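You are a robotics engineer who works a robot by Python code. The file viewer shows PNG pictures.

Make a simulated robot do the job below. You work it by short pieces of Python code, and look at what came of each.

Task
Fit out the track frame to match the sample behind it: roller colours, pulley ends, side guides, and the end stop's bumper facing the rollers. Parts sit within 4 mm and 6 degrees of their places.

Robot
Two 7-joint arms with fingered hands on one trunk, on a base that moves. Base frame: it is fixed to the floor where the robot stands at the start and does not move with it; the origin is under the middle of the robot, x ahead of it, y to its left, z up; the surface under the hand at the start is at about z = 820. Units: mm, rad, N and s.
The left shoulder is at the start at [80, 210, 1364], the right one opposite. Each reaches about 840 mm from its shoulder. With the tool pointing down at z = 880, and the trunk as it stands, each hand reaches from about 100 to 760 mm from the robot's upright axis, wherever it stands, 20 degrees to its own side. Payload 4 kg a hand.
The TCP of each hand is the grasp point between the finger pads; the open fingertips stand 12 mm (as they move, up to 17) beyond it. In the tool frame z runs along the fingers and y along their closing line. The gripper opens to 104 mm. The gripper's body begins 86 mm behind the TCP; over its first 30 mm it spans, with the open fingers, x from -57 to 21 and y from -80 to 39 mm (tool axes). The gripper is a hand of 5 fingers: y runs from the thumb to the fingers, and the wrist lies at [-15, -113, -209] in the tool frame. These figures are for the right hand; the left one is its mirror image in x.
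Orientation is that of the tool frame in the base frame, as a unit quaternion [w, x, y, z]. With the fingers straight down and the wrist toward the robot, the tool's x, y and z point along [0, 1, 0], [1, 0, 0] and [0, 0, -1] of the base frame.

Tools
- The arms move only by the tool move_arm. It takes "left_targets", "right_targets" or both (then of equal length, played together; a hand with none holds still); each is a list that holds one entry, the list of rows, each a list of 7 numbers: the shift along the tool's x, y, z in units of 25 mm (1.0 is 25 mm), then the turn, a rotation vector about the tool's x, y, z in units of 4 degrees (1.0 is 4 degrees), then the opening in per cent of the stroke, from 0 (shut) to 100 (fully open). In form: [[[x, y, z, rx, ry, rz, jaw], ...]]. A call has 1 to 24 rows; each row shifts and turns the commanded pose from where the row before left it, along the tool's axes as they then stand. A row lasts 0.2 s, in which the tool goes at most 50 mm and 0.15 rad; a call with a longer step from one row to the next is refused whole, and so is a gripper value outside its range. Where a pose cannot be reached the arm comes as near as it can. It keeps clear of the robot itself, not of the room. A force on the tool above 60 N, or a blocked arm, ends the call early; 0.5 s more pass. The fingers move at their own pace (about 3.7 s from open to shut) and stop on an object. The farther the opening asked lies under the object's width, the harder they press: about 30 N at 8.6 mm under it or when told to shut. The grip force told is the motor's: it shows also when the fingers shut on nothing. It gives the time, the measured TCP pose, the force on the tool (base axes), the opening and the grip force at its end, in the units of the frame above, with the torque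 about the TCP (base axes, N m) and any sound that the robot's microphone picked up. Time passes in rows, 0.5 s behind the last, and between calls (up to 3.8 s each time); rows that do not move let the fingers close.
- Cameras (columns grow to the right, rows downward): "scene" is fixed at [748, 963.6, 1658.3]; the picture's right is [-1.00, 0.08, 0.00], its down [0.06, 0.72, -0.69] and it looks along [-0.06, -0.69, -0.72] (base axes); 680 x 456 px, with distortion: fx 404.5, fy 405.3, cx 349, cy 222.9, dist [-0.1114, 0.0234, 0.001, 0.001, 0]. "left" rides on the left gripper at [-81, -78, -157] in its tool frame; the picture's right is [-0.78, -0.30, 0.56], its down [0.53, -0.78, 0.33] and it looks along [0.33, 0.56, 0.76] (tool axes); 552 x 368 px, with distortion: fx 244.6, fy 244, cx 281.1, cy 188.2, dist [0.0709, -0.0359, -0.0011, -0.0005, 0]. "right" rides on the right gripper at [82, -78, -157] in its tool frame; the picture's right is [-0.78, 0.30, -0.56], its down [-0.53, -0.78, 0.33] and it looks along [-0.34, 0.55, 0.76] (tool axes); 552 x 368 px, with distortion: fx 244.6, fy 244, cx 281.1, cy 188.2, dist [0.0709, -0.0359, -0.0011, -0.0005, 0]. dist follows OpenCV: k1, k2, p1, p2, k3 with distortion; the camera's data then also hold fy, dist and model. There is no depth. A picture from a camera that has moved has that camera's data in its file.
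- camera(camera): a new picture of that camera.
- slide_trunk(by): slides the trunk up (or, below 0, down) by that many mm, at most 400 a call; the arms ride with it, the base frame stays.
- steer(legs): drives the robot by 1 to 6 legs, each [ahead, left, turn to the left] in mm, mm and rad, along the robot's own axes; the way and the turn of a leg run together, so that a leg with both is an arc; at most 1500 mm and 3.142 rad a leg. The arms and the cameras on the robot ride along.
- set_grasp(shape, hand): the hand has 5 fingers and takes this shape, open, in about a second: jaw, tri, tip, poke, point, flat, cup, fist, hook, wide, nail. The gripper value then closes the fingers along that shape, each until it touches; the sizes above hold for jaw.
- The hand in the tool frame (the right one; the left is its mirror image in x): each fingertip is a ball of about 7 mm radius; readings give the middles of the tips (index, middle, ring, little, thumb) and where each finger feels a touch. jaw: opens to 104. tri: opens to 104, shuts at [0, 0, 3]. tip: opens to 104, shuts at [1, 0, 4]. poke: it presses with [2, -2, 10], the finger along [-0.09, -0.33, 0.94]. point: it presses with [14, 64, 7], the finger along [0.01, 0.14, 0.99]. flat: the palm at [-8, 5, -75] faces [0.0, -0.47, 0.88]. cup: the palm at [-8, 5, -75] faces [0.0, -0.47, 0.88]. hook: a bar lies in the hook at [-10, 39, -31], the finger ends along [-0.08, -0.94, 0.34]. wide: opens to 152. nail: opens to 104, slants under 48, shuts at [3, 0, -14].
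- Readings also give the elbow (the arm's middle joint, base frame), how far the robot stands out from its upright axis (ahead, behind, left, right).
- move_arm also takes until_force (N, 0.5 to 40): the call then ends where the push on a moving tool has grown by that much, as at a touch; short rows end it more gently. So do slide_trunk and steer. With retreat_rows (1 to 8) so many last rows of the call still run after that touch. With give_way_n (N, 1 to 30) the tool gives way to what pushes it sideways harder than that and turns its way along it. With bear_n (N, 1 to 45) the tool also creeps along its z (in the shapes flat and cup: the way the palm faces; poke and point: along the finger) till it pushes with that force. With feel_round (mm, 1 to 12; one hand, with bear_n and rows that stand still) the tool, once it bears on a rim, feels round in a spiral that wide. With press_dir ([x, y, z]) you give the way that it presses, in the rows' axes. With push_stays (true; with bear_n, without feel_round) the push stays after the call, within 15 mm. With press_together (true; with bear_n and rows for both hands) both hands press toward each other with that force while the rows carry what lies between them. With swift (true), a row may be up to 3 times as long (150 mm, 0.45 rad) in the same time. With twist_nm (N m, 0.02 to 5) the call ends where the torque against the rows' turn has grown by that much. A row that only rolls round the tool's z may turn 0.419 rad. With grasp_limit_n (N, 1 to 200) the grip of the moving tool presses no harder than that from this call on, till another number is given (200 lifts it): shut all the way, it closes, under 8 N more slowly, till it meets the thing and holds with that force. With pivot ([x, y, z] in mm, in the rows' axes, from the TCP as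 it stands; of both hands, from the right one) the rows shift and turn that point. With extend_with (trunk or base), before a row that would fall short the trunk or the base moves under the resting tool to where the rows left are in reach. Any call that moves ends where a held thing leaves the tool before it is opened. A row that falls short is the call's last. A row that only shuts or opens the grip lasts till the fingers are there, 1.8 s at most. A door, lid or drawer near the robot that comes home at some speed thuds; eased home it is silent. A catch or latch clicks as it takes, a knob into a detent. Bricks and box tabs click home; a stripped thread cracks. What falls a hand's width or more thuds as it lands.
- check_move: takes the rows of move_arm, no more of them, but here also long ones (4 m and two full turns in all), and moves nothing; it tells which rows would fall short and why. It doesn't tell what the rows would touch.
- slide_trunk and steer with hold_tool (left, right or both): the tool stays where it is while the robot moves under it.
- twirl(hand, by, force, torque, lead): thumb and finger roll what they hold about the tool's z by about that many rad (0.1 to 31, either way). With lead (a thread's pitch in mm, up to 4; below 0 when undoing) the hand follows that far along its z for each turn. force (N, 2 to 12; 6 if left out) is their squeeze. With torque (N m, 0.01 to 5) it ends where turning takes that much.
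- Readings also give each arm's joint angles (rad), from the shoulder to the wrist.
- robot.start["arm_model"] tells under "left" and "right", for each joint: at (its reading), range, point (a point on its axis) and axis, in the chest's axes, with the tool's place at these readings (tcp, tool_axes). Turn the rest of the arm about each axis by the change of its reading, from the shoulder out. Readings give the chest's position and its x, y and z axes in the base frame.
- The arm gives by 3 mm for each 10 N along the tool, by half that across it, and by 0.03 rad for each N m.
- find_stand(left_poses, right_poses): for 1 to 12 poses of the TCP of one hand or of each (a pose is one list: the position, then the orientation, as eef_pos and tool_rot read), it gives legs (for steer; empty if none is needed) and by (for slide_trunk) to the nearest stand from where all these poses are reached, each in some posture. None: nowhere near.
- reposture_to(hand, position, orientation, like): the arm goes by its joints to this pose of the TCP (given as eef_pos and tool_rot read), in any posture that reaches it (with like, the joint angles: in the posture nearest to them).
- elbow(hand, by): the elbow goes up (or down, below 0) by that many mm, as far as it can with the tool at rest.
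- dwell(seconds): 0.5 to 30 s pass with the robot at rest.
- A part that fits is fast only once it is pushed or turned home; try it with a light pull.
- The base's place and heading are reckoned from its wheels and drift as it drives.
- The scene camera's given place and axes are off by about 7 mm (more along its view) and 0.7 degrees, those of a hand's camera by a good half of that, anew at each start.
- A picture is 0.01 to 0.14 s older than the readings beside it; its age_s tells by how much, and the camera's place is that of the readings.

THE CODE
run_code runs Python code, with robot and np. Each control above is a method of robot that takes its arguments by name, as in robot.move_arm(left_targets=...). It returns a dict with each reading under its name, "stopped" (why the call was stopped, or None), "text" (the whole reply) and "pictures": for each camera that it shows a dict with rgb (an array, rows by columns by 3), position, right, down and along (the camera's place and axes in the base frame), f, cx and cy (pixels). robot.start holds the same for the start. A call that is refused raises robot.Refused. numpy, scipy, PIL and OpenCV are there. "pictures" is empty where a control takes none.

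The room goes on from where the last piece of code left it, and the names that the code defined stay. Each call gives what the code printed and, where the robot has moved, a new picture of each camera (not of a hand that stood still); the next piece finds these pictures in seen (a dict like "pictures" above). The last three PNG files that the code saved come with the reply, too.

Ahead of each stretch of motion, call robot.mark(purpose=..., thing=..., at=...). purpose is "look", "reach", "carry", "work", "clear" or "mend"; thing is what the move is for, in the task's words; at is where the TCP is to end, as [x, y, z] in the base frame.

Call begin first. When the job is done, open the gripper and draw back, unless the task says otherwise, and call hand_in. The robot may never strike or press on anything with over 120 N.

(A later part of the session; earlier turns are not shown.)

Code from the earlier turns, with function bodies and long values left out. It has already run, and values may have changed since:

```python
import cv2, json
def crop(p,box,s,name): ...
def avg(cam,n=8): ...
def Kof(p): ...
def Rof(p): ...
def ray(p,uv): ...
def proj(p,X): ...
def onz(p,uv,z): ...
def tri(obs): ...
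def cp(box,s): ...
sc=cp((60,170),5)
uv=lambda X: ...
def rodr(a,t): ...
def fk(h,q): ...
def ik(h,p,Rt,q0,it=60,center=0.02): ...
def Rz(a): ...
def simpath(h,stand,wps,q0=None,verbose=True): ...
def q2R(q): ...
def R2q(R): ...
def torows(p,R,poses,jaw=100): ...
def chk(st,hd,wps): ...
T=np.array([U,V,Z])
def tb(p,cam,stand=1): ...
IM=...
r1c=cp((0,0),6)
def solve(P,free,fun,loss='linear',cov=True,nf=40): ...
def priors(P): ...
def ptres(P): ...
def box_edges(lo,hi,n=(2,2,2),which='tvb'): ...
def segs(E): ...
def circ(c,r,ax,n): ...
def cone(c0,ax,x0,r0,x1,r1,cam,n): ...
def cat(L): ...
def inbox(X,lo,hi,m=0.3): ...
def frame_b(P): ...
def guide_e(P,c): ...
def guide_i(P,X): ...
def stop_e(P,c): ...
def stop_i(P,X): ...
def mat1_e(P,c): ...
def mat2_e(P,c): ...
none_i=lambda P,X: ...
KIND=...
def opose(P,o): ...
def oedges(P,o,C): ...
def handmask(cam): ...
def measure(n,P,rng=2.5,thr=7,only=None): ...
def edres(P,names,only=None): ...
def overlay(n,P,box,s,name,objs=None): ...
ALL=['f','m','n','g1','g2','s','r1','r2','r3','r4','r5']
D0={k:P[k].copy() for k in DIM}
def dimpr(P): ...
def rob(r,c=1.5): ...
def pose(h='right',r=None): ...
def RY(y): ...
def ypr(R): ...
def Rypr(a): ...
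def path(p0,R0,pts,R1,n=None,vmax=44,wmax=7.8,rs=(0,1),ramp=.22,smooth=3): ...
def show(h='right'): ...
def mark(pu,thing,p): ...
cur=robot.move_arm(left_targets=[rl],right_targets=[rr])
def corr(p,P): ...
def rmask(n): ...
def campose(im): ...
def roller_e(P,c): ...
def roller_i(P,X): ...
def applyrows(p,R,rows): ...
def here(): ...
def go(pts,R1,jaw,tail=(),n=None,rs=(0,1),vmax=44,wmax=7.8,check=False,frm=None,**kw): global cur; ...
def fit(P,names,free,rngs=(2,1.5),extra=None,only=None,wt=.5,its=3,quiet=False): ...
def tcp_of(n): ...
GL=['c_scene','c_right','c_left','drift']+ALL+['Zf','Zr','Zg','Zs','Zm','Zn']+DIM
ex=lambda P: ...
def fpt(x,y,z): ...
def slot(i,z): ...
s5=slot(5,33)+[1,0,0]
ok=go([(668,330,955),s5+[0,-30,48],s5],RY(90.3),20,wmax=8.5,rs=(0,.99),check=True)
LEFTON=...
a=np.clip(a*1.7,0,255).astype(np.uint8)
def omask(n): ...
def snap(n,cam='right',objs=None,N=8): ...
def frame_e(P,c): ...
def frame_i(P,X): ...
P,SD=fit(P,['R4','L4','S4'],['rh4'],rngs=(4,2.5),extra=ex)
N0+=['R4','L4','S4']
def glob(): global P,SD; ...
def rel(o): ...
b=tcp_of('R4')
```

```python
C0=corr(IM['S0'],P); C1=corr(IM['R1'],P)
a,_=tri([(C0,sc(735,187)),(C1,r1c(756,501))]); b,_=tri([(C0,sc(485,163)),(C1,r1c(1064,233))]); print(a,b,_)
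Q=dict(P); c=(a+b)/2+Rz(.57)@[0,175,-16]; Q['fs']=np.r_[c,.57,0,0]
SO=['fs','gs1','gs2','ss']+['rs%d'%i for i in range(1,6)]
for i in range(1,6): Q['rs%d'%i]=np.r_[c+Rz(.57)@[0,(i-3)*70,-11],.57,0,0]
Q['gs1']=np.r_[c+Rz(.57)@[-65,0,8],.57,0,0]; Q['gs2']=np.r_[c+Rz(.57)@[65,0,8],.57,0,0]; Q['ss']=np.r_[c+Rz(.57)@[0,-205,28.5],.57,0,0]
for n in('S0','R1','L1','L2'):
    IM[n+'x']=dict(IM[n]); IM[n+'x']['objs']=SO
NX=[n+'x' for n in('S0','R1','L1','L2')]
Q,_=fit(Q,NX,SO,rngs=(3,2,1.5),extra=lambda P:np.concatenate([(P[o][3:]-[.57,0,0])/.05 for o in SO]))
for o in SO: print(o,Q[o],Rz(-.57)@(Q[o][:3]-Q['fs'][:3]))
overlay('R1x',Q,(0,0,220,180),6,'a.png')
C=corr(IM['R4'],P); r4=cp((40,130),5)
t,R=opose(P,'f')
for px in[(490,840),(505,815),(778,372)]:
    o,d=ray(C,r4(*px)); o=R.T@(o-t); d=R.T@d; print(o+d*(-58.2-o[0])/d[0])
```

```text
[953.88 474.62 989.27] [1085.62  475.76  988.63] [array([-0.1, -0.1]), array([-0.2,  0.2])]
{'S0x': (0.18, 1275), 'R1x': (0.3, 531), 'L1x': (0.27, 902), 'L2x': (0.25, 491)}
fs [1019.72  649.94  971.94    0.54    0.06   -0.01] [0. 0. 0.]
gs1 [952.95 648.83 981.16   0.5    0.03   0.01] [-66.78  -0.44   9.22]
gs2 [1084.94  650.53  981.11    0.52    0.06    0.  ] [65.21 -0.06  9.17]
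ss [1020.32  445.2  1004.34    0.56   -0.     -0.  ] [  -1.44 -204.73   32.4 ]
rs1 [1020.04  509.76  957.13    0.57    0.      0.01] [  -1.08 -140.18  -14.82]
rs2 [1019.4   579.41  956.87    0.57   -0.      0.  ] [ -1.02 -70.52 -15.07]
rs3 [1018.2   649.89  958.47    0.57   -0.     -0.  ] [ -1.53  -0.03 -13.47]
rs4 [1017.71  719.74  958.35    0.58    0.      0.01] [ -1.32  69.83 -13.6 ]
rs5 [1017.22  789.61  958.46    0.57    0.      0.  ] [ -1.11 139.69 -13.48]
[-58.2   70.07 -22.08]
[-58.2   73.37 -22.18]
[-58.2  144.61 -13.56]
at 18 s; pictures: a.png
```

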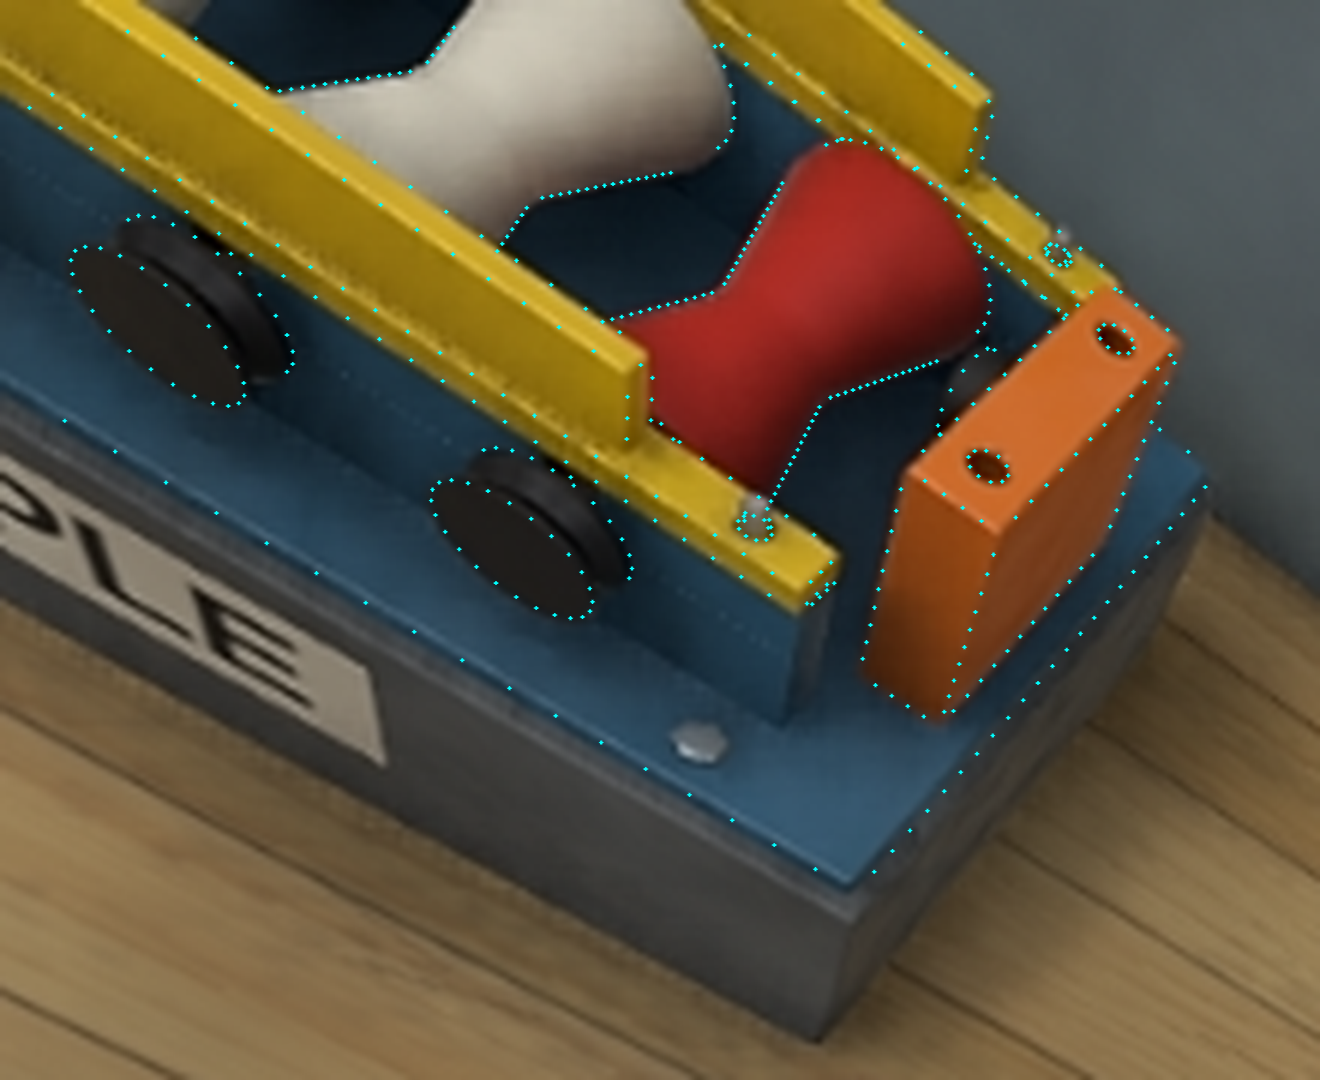

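```python
mark('carry','white roller',slot(5,-15))
p,R=here()
ok=go([p+[-1.5,2.5,0]],Rz(.4)@R,20,n=1,frm=(p,R),check=True)
if ok:
    cur=robot.slide_trunk(by=-46,until_force=6); show()
    snap('R5',objs=['f','rh5']); snap('L5','left',objs=['f','rh5']); snap('S5','scene',objs=['f','rh5'])
    p,R=here(); P['rh5']=np.r_[p+R@[1.5,-.3,-.3],.5,0,-.5]
    P,SD=fit(P,['R5','L5','S5'],['e_R5','e_L5','rh5'],rngs=(4,2.5,1.5),extra=ex); print(rel('rh5'))
    overlay('R5',P,(0,90,340,368),3,'a.png')
```

```text
right t 18.9 pos [658.71 787.77 911.9 ] ypr [90.64 -0.14  0.22] F [ 0.95 -0.62 -2.6 ] M [-0.03 -0.02 -0.03] w 27.2 gf 20.3 stop None q [-0.935, 1.101, -0.532, 0.119, 1.031, -0.714, -0.892] chest z 1363.9
    right_touch: [[9.1, 16.8, 2.2], [-9.0, 18.3, 2.9], -, -, [-1.3, -14.8, 2.3]]
    right joints allow a turn about the tool's z of: [0.0, 0.0]
   target [659.7  786.46 912.76] [90.45 -0.17  0.06] cam says [659.93 788.37 912.12] [90.5  -0.34  0.02] rows 1
right t 22.2 pos [659.57 788.05 866.2 ] ypr [90.52 -0.04  0.34] F [-0.71 -2.91  3.6 ] M [ 0.02  0.01 -0.06] w 27.1 gf 20.3 stop None q [-0.937, 1.108, -0.545, 0.106, 1.051, -0.71, -0.899] chest z 1318.2
    right_touch: [[8.9, 15.6, 3.7], [-9.1, 16.8, 3.2], -, -, [-0.4, -14.5, 1.7]]
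{'R5': (0.11, 164), 'L5': (0.13, 200), 'S5': (0.17, 325)}
[  0.36 140.34 -13.82  -0.09   0.    -0.17]
at 22 s; pictures: scene, right, left, a.png
```

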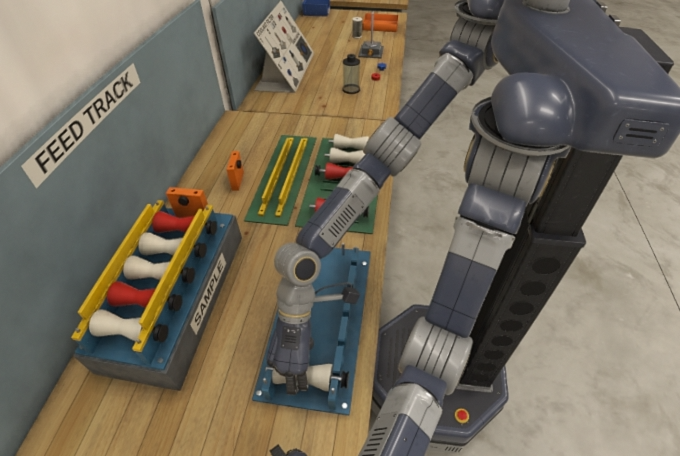

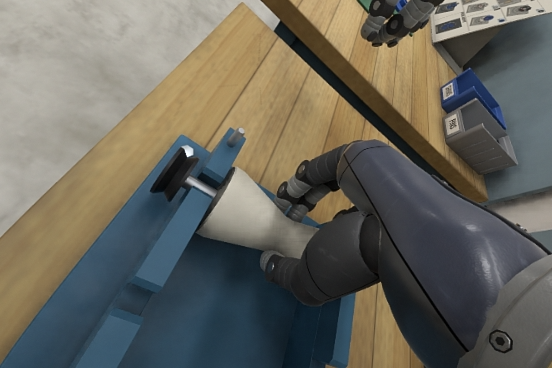

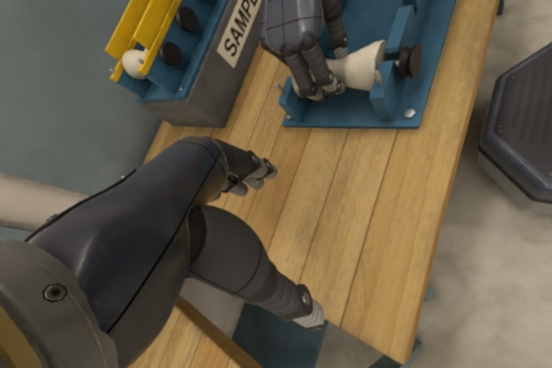

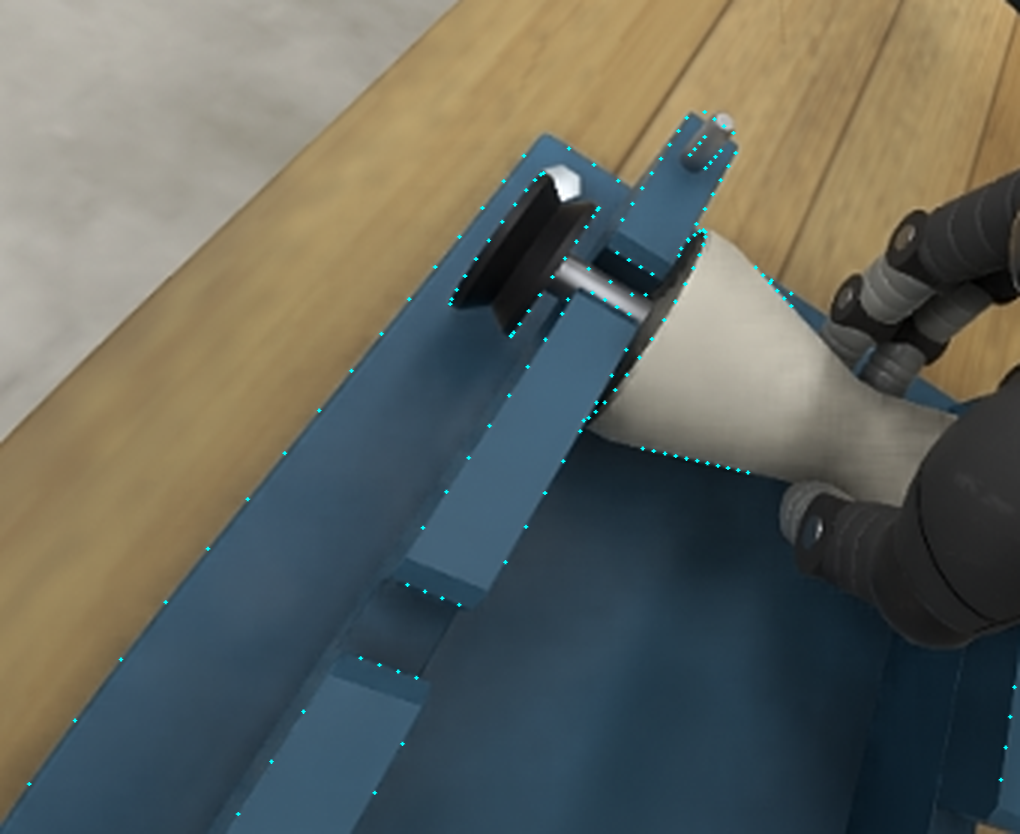

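```python
mark('clear','white roller',slot(5,31))
cur=robot.move_arm(right_targets=[[[0,0,0,0,0,0,46]]]); show()
cur=robot.slide_trunk(by=46); show()
P['rp5']=np.r_[slot(5,-14),.56,0,0]
g=np.r_[P['r3'][:2],855.5]
mark('reach','red roller',g)
p,R=here()
ok=go([p+[0,-40,45],(668,300,955),g+[0,10,80],g+[0,0,50]],RY(-89.3),46,wmax=8.5,rs=(0,.99),check=True)
if ok:
    snap('R6',objs=LEFTON); P,SD=fit(P,['R6'],['e_R6'],rngs=(5,2.5,1.5)); b=tcp_of('R6'); print(b[0],ypr(b[1]),P['e_R6'])
```

```text
right t 24.6 pos [658.36 787.49 866.5 ] ypr [90.52 -0.15  0.33] F [-0.18  0.37  0.4 ] M [-0.01 -0.    0.  ] w 47.6 gf 0.1 stop None q [-0.932, 1.101, -0.55, 0.126, 1.042, -0.717, -0.885] chest z 1318.1
    left_mean force: [0.02, 0.02, 0.17]
    right_mean force: [-0.08, 0.11, -0.27]
    right joints allow a turn about the tool's z of: [0.0, 0.0]
right t 25.8 pos [657.65 787.44 913.2 ] ypr [90.52 -0.15  0.33] F [-0.44  0.62  0.5 ] M [ 0.01 -0.02 -0.01] w 47.6 gf 0.1 stop None q [-0.932, 1.1, -0.552, 0.126, 1.045, -0.716, -0.887] chest z 1365.9
right t 31.6 pos [675.36 141.4  903.4 ] ypr [-89.25   0.23   0.03] F [-0.27 -0.67 -0.4 ] M [-0.02 -0.   -0.01] w 47.6 gf 0.1 stop None q [0.099, 0.052, -0.213, 1.616, -0.634, -1.712, 1.599] chest z 1364.8
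    right joints allow a turn about the tool's z of: [0.524, -5.061]
   target [674.45 141.81 905.5 ] [-89.3   0.    0. ] cam says [674.47 142.28 903.64] [-89.26   0.32  -0.01] rows 24
{'R6': (0.09, 559)}
[674.14 141.72 904.55] [-89.31   0.22   0.18] [ 0.26 -0.36  0.51 -0.1   0.19 -0.06]
at 32 s; pictures: scene, right, left
```

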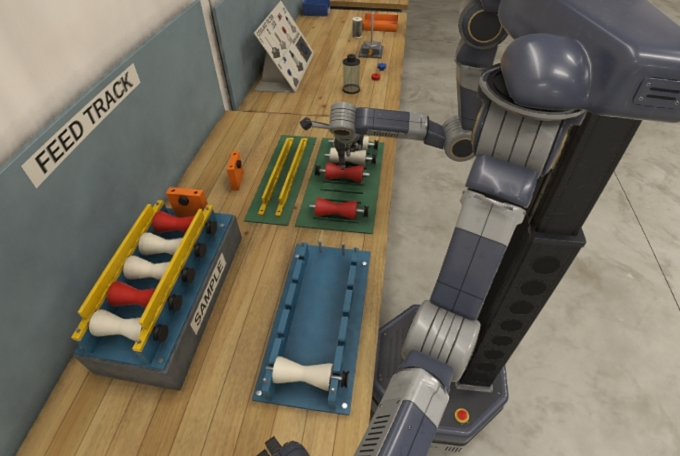

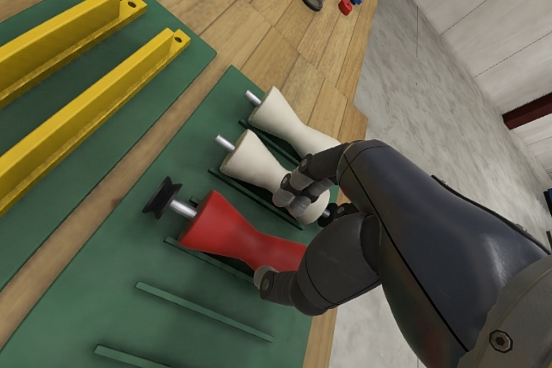

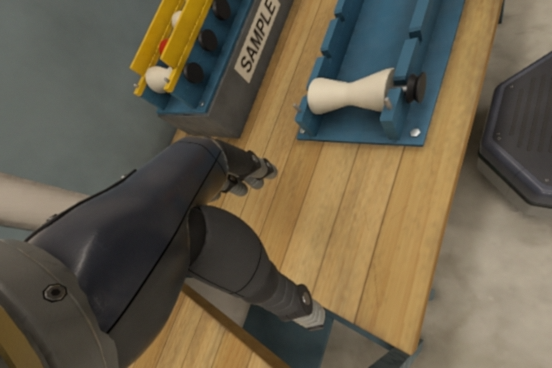

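```python
PLACED=['rp5']
def look_held(k,held,init,extra=None,rngs=(5,3,2,1.5)):
    global P,SD
    objs=['f',held]+PLACED; ns=['R%d'%k,'L%d'%k,'S%d'%k]
    for n,c in zip(ns,('right','left','scene')): snap(n,c,objs=objs)
    P,SD=fit(P,ns[:2],['e_'+n for n in ns[:2]],rngs=(4,2),only=['f']+PLACED,quiet=True) if P.setdefault(held,init(*here())) is not None else None
    P[held]=init(*tcp_of(ns[0]))
    P,SD=fit(P,ns,['e_'+n for n in ns[:2]]+[held],rngs=rngs,extra=extra or ex)
    b=tcp_of(ns[0]); print('rel',rel(held),'tcp',b[0],ypr(b[1]),'in tool',b[1].T@(P[held][:3]-b[0]))
    return b
rinit=lambda p,R:np.r_[p+R@[1,-.3,-.3],ypr(R)[0]-90,0,-1]
mark('reach','red roller',g)
go([g],RY(-89.3),44,tail=(20,20),n=4,frm=tcp_of('R6'))
if cur['right_gripper_force']>10 and cur['right_grip_width']>24:
    mark('carry','red roller',slot(4,-14))
    p,R=here(); go([p+[0,0,70]],R,20,n=4,frm=(p,R))
    s=slot(4,33)+[.5,0,0]
    if go([(670,260,955),s+[0,-30,45],s],RY(90.5),20,wmax=8.5,rs=(0,.99),check=True):
        b=look_held(7,'rh7',rinit); overlay('R7',P,(0,60,340,368),3,'a.png')
```

```text
right t 34.1 pos [675.6  142.17 854.5 ] ypr [-89.36  -0.32  -0.27] F [-0.09 -1.96  0.5 ] M [-0.04 -0.01 -0.01] w 29.0 gf 20.0 stop None q [0.093, 0.037, -0.215, 1.466, -0.639, -1.581, 1.707] chest z 1364.9
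    left_mean force: [0.02, 0.34, -0.31]
    right_mean force: [-0.59, -0.21, -0.15]
    right_touch: [[10.1, 16.5, 3.8], [-9.0, 15.8, 3.0], -, -, [1.3, -16.4, 3.3]]
    right joints allow a turn about the tool's z of: [1.92, -5.061]
   target [674.45 141.81 855.5 ] [-89.3   0.    0. ] cam says [673.48 141.3  855.6 ] [-89.42  -0.24  -0.17] rows 6
right t 35.4 pos [674.62 141.04 927.  ] ypr [-89.36  -0.32  -0.27] F [-0.23 -0.36 -2.2 ] M [-0.   -0.03  0.01] w 27.8 gf 19.5 stop None q [0.089, 0.063, -0.211, 1.677, -0.648, -1.768, 1.566] chest z 1364.8
    right_touch: [[10.1, 15.8, 2.7], [-8.5, 15.3, 4.0], -, -, [2.1, -16.2, 2.5]]
    right joints allow a turn about the tool's z of: [0.349, -3.142]
   target [674.54 141.74 925.05] [-89.39  -0.28  -0.22] cam says [675.42 141.39 925.73] [-89.25  -0.3   -0.34] rows 4
right t 41.2 pos [659.2  716.21 915.  ] ypr [90.52 -0.1  -0.13] F [ 0.27  0.16 -2.3 ] M [ 0.   -0.02  0.02] w 28.0 gf 19.5 stop None q [-0.616, 0.81, -0.716, 0.752, 0.871, -0.885, -0.648] chest z 1364.9
    right_touch: [[9.1, 15.7, 4.3], [-9.5, 16.3, 2.7], -, -, [0.0, -16.6, 3.3]]
    right joints allow a turn about the tool's z of: [1.92, -0.524]
   target [659.16 716.19 914.17] [90.5  0.   0. ] cam says [658.6  716.83 914.33] [90.55 -0.05 -0.21] rows 24
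{'R7': (0.15, 273), 'L7': (0.21, 356), 'S7': (0.22, 493)}
rel [ 1.84 69.71 31.67 -0.6   0.   -1.16] tcp [659.95 717.19 915.55] [90.55  0.07 -0.22] in tool [-0.53 -1.28  2.71]
at 41 s; pictures: scene, right, a.png
```

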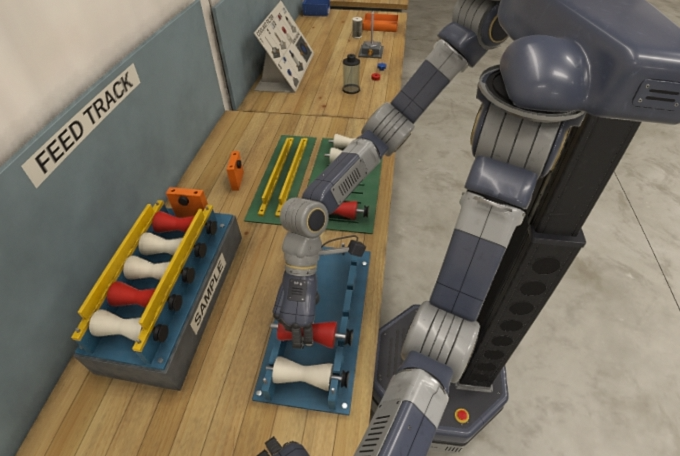

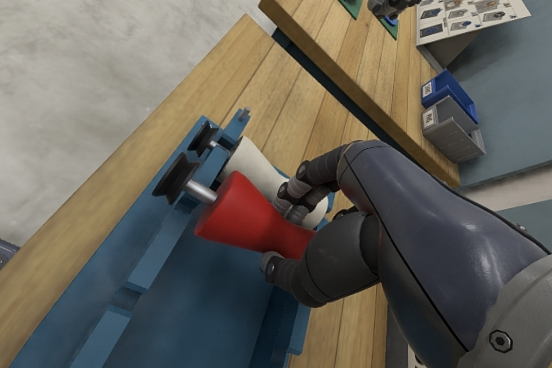

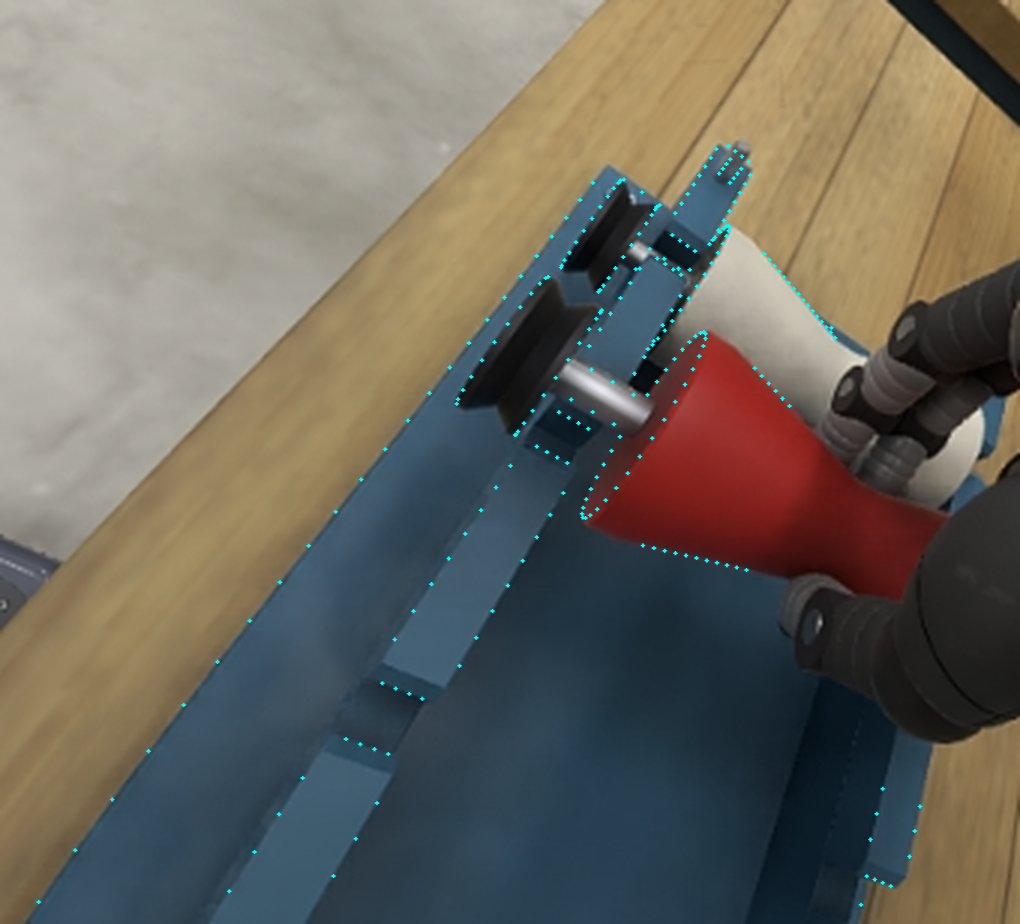

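```python
def ex(P):
    r=[(P['rd'][4]-4)/.02,(P['fd'][2]-70)/.1]+[P[k][4]/.1 for k in P if k[:2]=='rh']
    t,R=opose(P,'f')
    for k in P:
        if k[:2]=='rp': r+=list((R.T@(P[k][:3]-t)-[0,(int(k[2])-3)*70,-14])/[1.2,.6,.5])+list((P[k][3:]-[P['f'][2],0,0])/[.3,.1,.1])
    return np.array(r)
ns=['R7','L7','S7']
P,SD=fit(P,ns,['e_R7','e_L7','rh7']+PLACED,extra=ex); print(rel('rh7'),rel('rp5'))
def lower(held,i):
    global cur
    e=rel(held); d=Rz(.56)@(np.array([0,(i-3)*70,-14.8])-e[:3]); p,R=here(); R2=Rz(-e[3])@R
    ps=[(p+[d[0],d[1],z],R2) for z in(-4,-15,-27,d[2]+8,d[2]+4,d[2]+1.5,d[2])]
    cur=robot.move_arm(right_targets=[torows(p,R,ps,20)],until_force=6); show()
lower('rh7',4)
def look_held(k,held,init,rngs=(5,3,2,1.5)):
    global P,SD
    objs=['f',held]+PLACED; ns=['R%d'%k,'L%d'%k,'S%d'%k]
    for n,c in zip(ns,('right','left','scene')): snap(n,c,objs=objs)
    P[held]=init(*here())
    P,SD=fit(P,ns[:2],['e_'+n for n in ns[:2]],rngs=(4,2),only=['f']+PLACED,quiet=True)
    P[held]=init(*tcp_of(ns[0]))
    P,SD=fit(P,ns,['e_'+n for n in ns[:2]]+[held]+PLACED,rngs=rngs,extra=ex)
    b=tcp_of(ns[0]); print('rel',rel(held),'tcp',b[0],ypr(b[1]),'in tool',b[1].T@(P[held][:3]-b[0]))
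    return b
b=look_held(8,'rh8',rinit)
```

```text
{'R7': (0.14, 277), 'L7': (0.12, 355), 'S7': (0.15, 498)}
[ 1.9  69.5  31.91 -0.62 -0.   -1.18] [  0.36 139.34 -13.69  -0.09   0.    -0.02]
right t 43.8 pos [656.97 719.   870.4 ] ypr [90.86  0.03 -0.23] F [ 1.17  0.76 -0.9 ] M [ 0.02  0.05 -0.07] w 26.0 gf 18.8 stop None q [-0.688, 0.81, -0.677, 0.567, 0.949, -0.763, -0.787] chest z 1364.9
    right_touch: [[9.4, 16.4, 3.1], [-9.1, 16.8, 2.8], -, -, [0.2, -15.9, 3.0]]
    right joints allow a turn about the tool's z of: [1.745, -0.349]
{'R8': (0.1, 247), 'L8': (0.15, 368), 'S8': (0.15, 520)}
rel [ -0.91  69.98 -14.     0.29   0.     0.01] tcp [657.31 717.96 869.49] [90.89  0.03 -0.12] in tool [-0.4  -1.81  2.31]
at 44 s; pictures: scene, right
```

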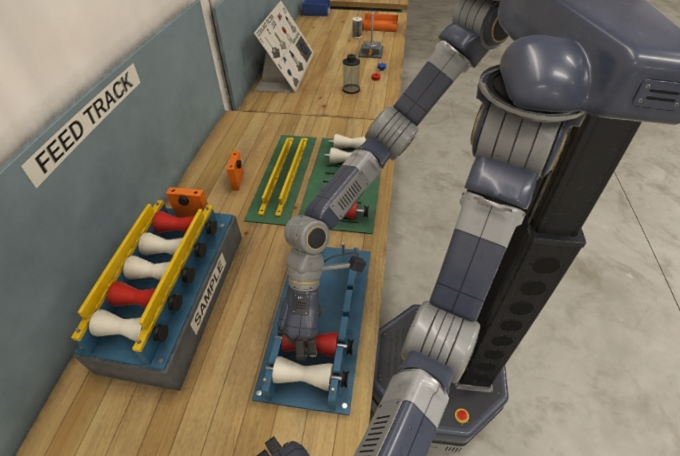

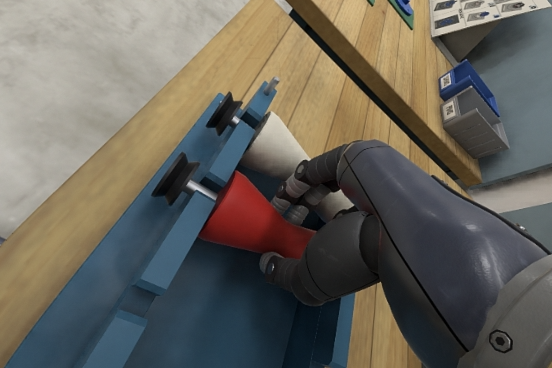

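```python
def release(thing,i,j=46):
    global cur
    mark('clear',thing,here()[0])
    cur=robot.move_arm(right_targets=[[[0,0,0,0,0,0,j]]]); show()
    P['rp%d'%i]=np.r_[slot(i,-14),.56,0,0]; PLACED.append('rp%d'%i)
def reach_roller(o,thing,k):
    global P,SD,g
    g=np.r_[P[o][:2],855.]; mark('reach',thing,g); p,R=here()
    if go([p+[0,0,75],g+[0,0,90],g+[0,0,50]],RY(90.7),46,check=True,vmax=46):
        n='R%d'%k; snap(n,objs=LEFTON+PLACED); P,SD=fit(P,[n],['e_'+n],rngs=(5,2.5,1.5)); b=tcp_of(n); print(b[0],ypr(b[1]),P['e_'+n])
release('red roller',4); LEFTON.remove('r3')
reach_roller('r4','white roller',9)
```

```text
right t 45.2 pos [656.45 717.57 868.3 ] ypr [91.09 -0.07 -0.35] F [ 0.   0.  -0.6] M [0.01 0.   0.05] w 48.1 gf 0.0 stop None q [-0.688, 0.81, -0.677, 0.565, 0.951, -0.764, -0.791] chest z 1364.9
    left_mean force: [-0.08, 0.15, -0.05]
    right_mean force: [0.59, 0.27, 0.21]
    right joints allow a turn about the tool's z of: [1.745, -0.349]
right t 49.8 pos [680.34  61.7  901.9 ] ypr [91.09  0.42  0.39] F [0.11 0.43 0.1 ] M [-0.03  0.    0.02] w 48.2 gf 0.0 stop None q [0.939, 0.538, -0.421, 1.051, 0.77, -1.902, -2.073] chest z 1364.7
    right joints allow a turn about the tool's z of: [3.84, -1.571]
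   target [675.26  62.11 905.  ] [90.7  0.   0. ] cam says [679.72  60.15 902.35] [91.22  0.28  0.26] rows 18
{'R9': (0.2, 653)}
[681.33  63.37 902.32] [91.28  0.54  0.37] [ 2.02  2.44 -0.21  0.26  0.12  0.06]
at 50 s; pictures: scene, right
```

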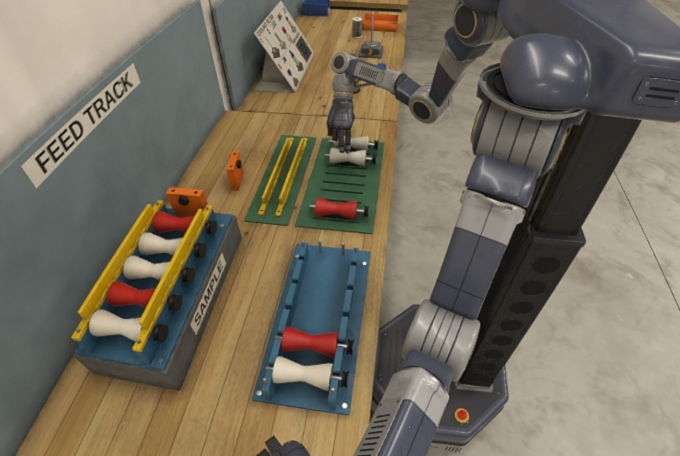

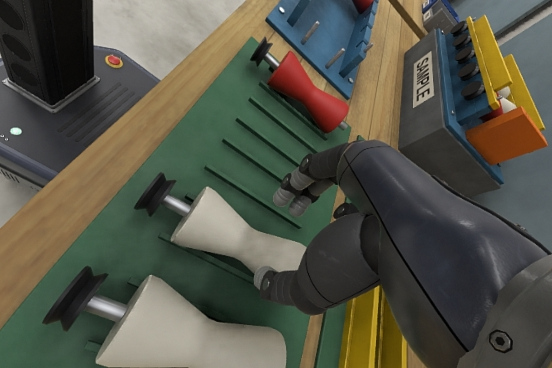

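```python
N0+=['R5','L5','S5','R6','R7','L7','S7','R9']
glob(); b=tcp_of('R9'); print(b[0],ypr(b[1]))
overlay('R9',P,(20,0,400,368),3,'a.png')
```

```text
{'S0': (0.17, 2053), 'R0': (0.11, 1575), 'L0': (0.19, 1072), 'R1': (0.14, 788), 'L1': (0.1, 374), 'R2': (0.09, 923), 'L2': (0.11, 195), 'R3': (0.08, 637), 'R4': (0.11, 178), 'L4': (0.13, 228), 'S4': (0.17, 352), 'R5': (0.11, 163), 'L5': (0.12, 195), 'S5': (0.15, 325), 'R6': (0.09, 558), 'R7': (0.14, 277), 'L7': (0.13, 352), 'S7': (0.14, 500), 'R9': (0.15, 654)}
c_scene [-0.32  2.46  4.1  -0.66 -0.37 -0.44]
c_right [ 0.88 -2.12  2.32 -0.29  0.02  0.23]
c_left [-0.8  -0.09  0.98 -0.26  0.14 -0.07]
drift [-8.7   0.49  0.23]
f [659.4  646.13   0.48]
m [673.59 141.62   0.57]
n [868.96 143.03   0.53]
g1 [838.51 143.42   0.54]
g2 [888.2  146.85   0.53]
s [1007.53  190.64   99.33]
r1 [672.25 300.59   0.66]
r2 [673.04 222.37 180.6 ]
r3 [673.8  141.05 180.64]
r4 [674.55  61.3    0.62]
r5 [675.29 -16.89   0.7 ]
Zf 880.89
Zr 854.83
Zg 837.55
Zs 906.17
Zm 826.65
Zn 824.9
rd [56.38 25.   14.65  2.08  4.   78.   77.84 90.78 16.51 12.16]
fd [  65.23   14.01   70.03   10.89  190.94  174.62   16.   -205.24   30.09  -11.     55.11]
pd [ 100.57 -226.74  195.91]
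pr [2.6  3.74 2.05]
gd [  7.58 189.61   8.3    3.86 149.7   25.86 174.85   3.31]
sd [44.79 11.   83.32 30.09  4.28 16.81 12.41  8.13]
m1d [110.05 214.81]
m2d [ 65.62 215.79]
e_R0 [-0.09  0.2  -0.1  -0.07  0.04 -0.03]
e_L0 [-0.01 -0.22 -0.01 -0.15 -0.05 -0.01]
e_R1 [-0.17  0.04 -0.26 -0.02  0.08  0.03]
e_L1 [ 0.13 -0.64  0.17 -0.04  0.06 -0.03]
e_R2 [-0.71  0.62  0.23  0.08  0.04 -0.02]
e_L2 [ 0.22  0.34 -0.09  0.05 -0.06  0.07]
e_R3 [ 0.13 -0.44  0.94 -0.02  0.01  0.03]
e_R4 [-1.06 -0.4  -1.35 -0.07  0.1  -0.04]
e_L4 [0.66 0.35 0.07 0.05 0.   0.04]
e_R5 [-0.64 -0.26 -0.23 -0.06  0.09  0.01]
e_L5 [-0.05 -0.35  0.03 -0.01 -0.03 -0.02]
e_R6 [ 0.21 -0.53  0.37 -0.08  0.16 -0.04]
e_R7 [ 0.89 -0.29  0.55  0.04 -0.01 -0.07]
e_L7 [-0.15  0.34 -0.15  0.04 -0.02 -0.01]
e_R9 [ 0.62  1.21 -0.08  0.16  0.11  0.05]
rh3 [672.94 222.65 854.77 181.08   0.     0.3 ]
rh4 [659.85 783.65 911.3    0.07   0.    -1.25]
rh5 [658.69 786.6  866.85   0.41   0.    -0.16]
rh7 [660.81 715.74 912.56  -0.14   0.    -1.17]
rp4 [657.87 716.3  867.21   0.49   0.    -0.01]
rp5 [658.65 785.65 866.97   0.4    0.    -0.02]
[679.97  61.85 902.32] [91.26  0.44  0.37]
at 50 s; pictures: a.png
```

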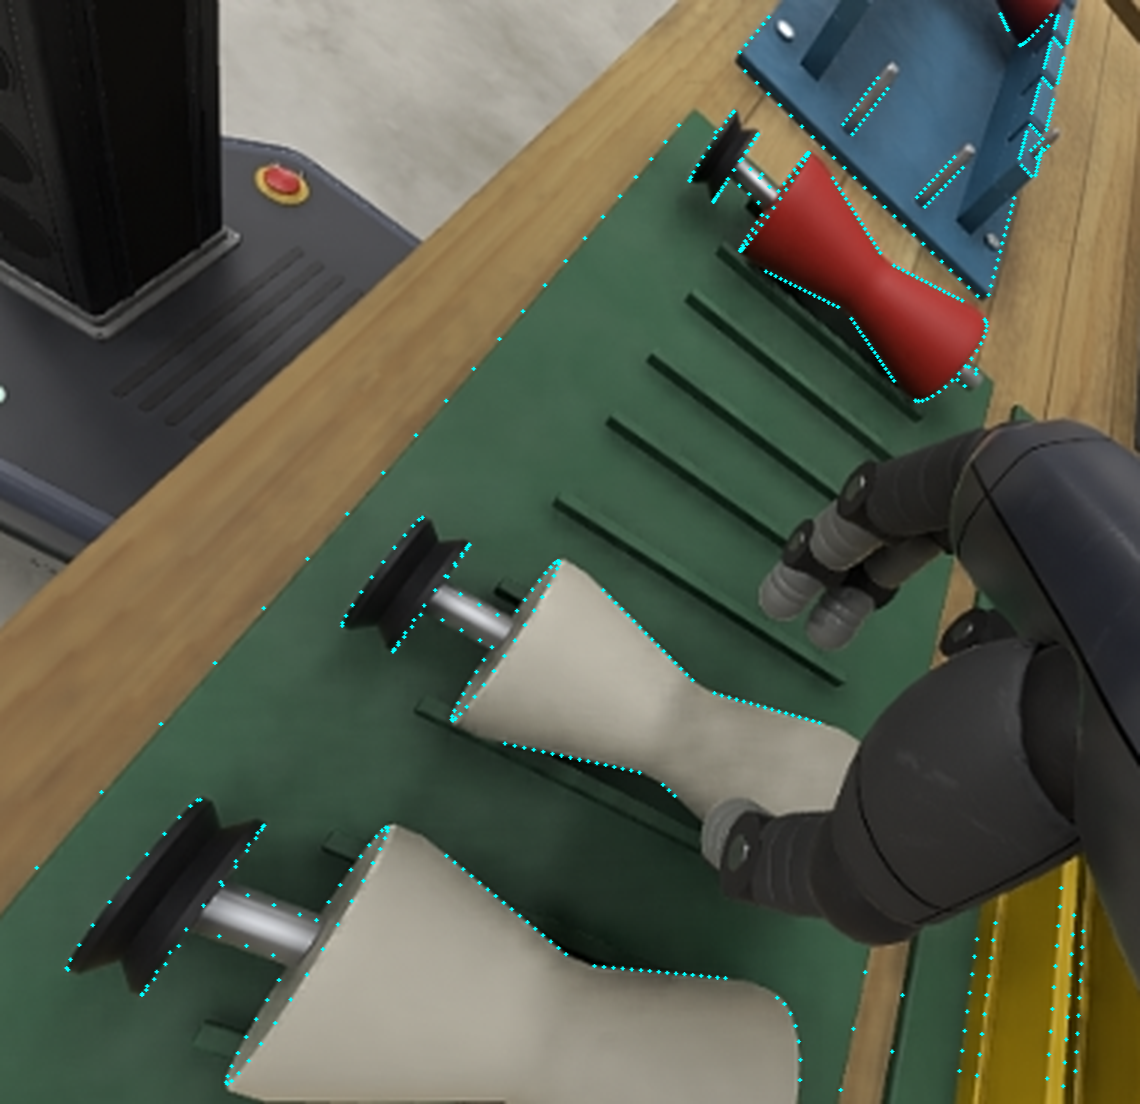

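```python
def pick_carry(o,thing,kprev,i,k):
    global b
    g=np.r_[P[o][:2],854.8]; mark('reach',thing,g)
    go([g+[0,0,28],g],RY(90.6),44,tail=(20,20),n=4,frm=tcp_of('R%d'%kprev))
    if cur['right_gripper_force']>10 and cur['right_grip_width']>24:
        LEFTON.remove(o); mark('carry',thing,slot(i,-14))
        p,R=here(); s=slot(i,33)+[.3,0,0]
        if go([p+[0,0,88],s+[0,0,32],s],RY(90.7),20,check=True):
            b=look_held(k,'rh%d'%k,rinit); overlay('R%d'%k,P,(0,60,340,368),3,'a.png')
pick_carry('r4','white roller',9,3,10)
```

```text
right t 52.9 pos [675.02  62.2  853.6 ] ypr [90.29  0.01 -0.11] F [ 0.06 -0.29  0.1 ] M [ 0.01 -0.01  0.01] w 26.4 gf 20.3 stop None q [0.935, 0.51, -0.424, 0.929, 0.74, -1.77, -2.157] chest z 1364.7
    left_mean force: [-0.11, -0.07, -0.07]
    right_mean force: [-0.01, -0.31, 0.08]
    right_touch: [[10.4, 16.0, 2.7], [-8.8, 15.3, 3.3], -, -, [0.8, -15.8, 1.7]]
    right joints allow a turn about the tool's z of: [4.887, -1.222]
   target [674.55  61.3  854.8 ] [90.6  0.   0. ] cam says [674.46  62.5  854.26] [90.24 -0.03 -0.  ] rows 6
right t 57.0 pos [657.31 645.26 912.4 ] ypr [90.75 -0.11 -0.01] F [ 0.21  0.45 -2.8 ] M [ 0.01 -0.02 -0.04] w 26.4 gf 19.9 stop None q [-0.368, 0.627, -0.775, 1.066, 0.803, -1.011, -0.668] chest z 1363.5
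    right_touch: [[10.2, 16.1, 2.5], [-9.5, 16.4, 2.9], -, -, [1.6, -16.1, 2.0]]
    right joints allow a turn about the tool's z of: [2.443, -1.047]
   target [659.7  646.13 913.89] [90.7  0.   0. ] cam says [657.68 645.   913.25] [90.87 -0.25  0.01] rows 18
{'R10': (0.1, 385), 'L10': (0.15, 452), 'S10': (0.16, 752)}
rel [-2.16 -2.5  33.48  0.3   0.   -0.7 ] tcp [657.04 643.94 912.91] [90.74 -0.21  0.11] in tool [-0.21 -0.35 -1.46]
at 57 s; pictures: scene, right, a.png
```

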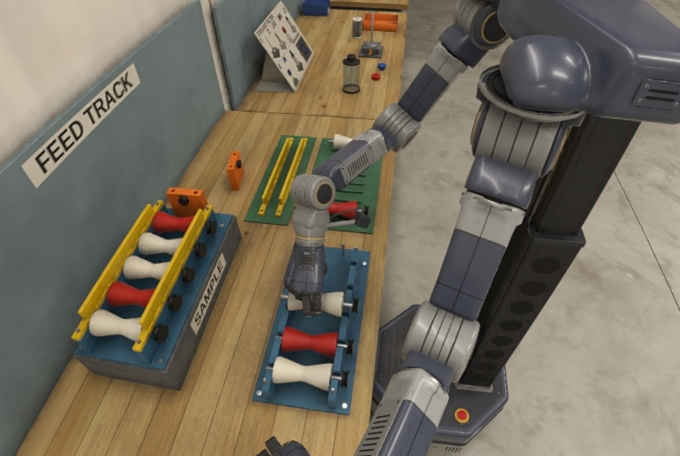

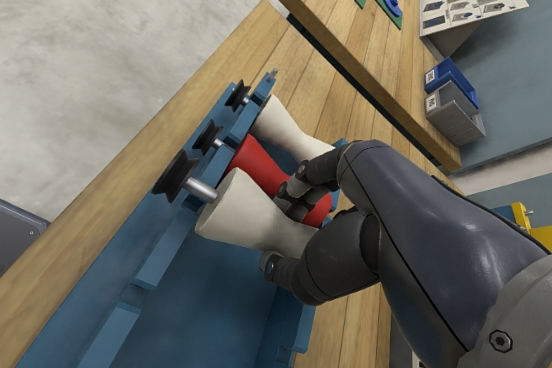

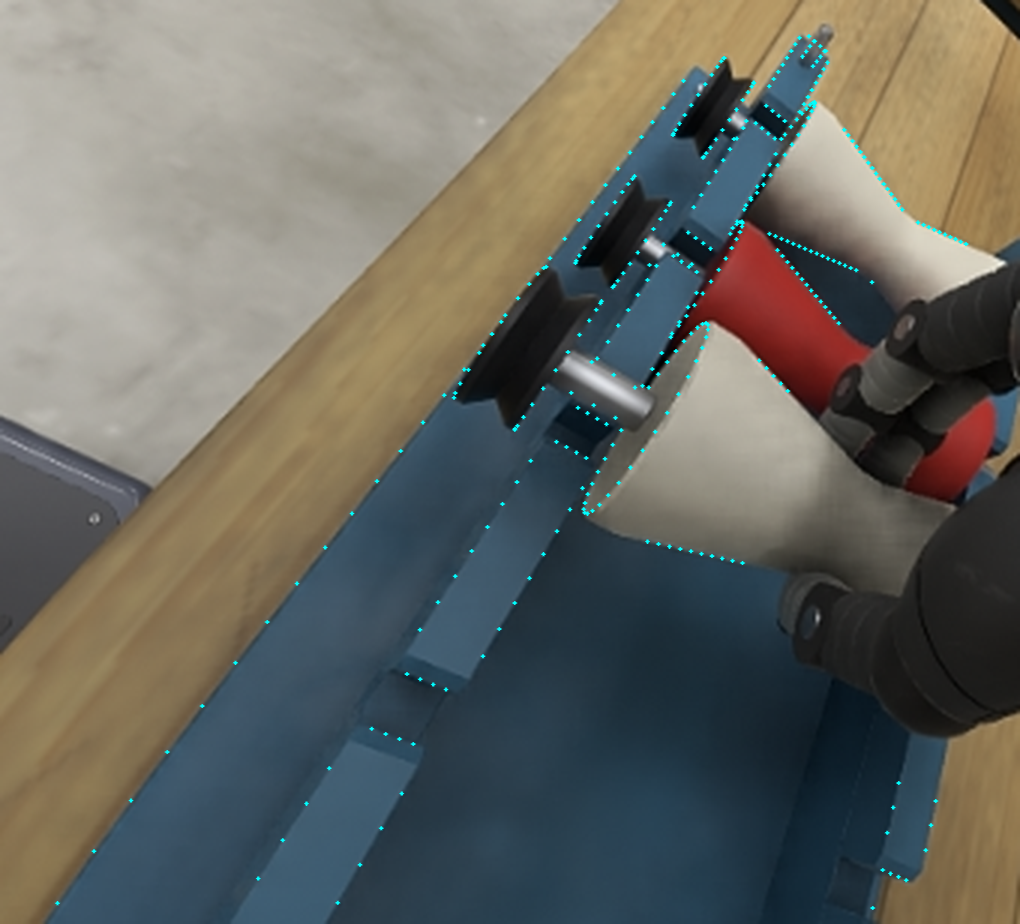

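```python
def seated(held,i):
    e=rel(held); return abs(e[2]+14)<1.8 and abs(e[5])<1.2 and abs(e[1]-(i-3)*70)<2
lower('rh10',3); b=look_held(11,'rh11',rinit)
if seated('rh11',3):
    release('white roller',3); reach_roller('r5','white roller',12)
```

```text
right t 58.8 pos [657.97 646.94 891.9 ] ypr [90.52  0.01 -0.11] F [-3.15 -0.57 -1.6 ] M [ 0.01 -0.06  0.02] w 26.4 gf 20.2 stop stopped in row 4 (right hand): the force on the tool changed by as much as was asked; the commanded pose now lies on the row's line, as far along as the tool got q [-0.396, 0.623, -0.766, 0.991, 0.819, -0.948, -0.705] chest z 1364.4
    right_touch: [[9.6, 16.2, 3.1], [-9.6, 15.0, 2.3], -, -, [2.4, -16.3, 1.9]]
    right joints allow a turn about the tool's z of: [2.269, -0.873]
    stopped in row 4 (right hand): the force on the tool changed by as much as was asked; the commanded pose now lies on the row's line, as far along as the tool got
{'R11': (0.13, 382), 'L11': (0.17, 455), 'S11': (0.16, 725)}
rel [-2.37 -0.44 11.48 -1.51  0.   -8.23] tcp [658.07 647.08 892.  ] [90.38 -0.15 -0.06] in tool [ 1.05 -1.41 -0.36]
at 59 s; pictures: scene, right
```

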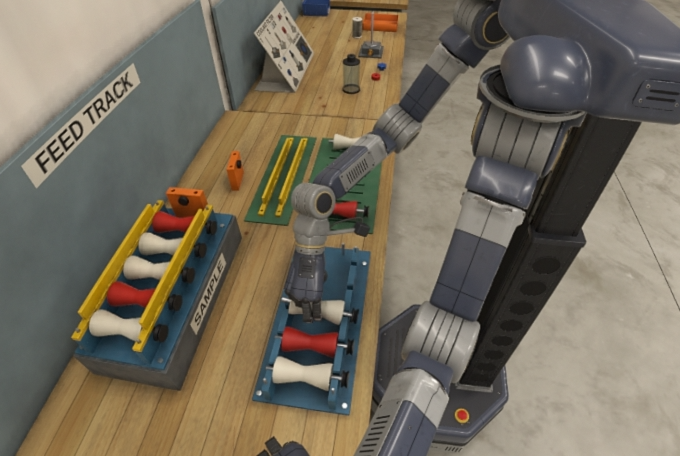

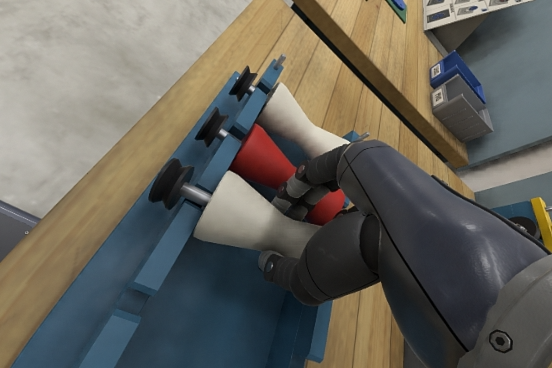

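```python
ns=['R11','L11','S11']
P,SD=fit(P,ns,['e_R11','e_L11','rh11']+PLACED,rngs=(4,3,2,1.5),extra=ex); print(rel('rh11'),[rel(o) for o in PLACED])
overlay('R11',P,(110,80,360,330),4,'a.png'); overlay('L11',P,(290,0,460,130),7,'b.png'); overlay('S11',P,(265,270,375,360),10,'c.png')
```

```text
{'R11': (0.12, 381), 'L11': (0.16, 460), 'S11': (0.15, 725)}
[ -2.23   0.35  13.47  -0.28   0.   -11.15] [array([  0.42, 139.43, -13.89,  -0.12,   0.  ,  -0.02]), array([ -0.85,  69.92, -13.91,   0.14,  -0.  ,   0.  ])]
at 59 s; pictures: a.png, b.png, c.png
```

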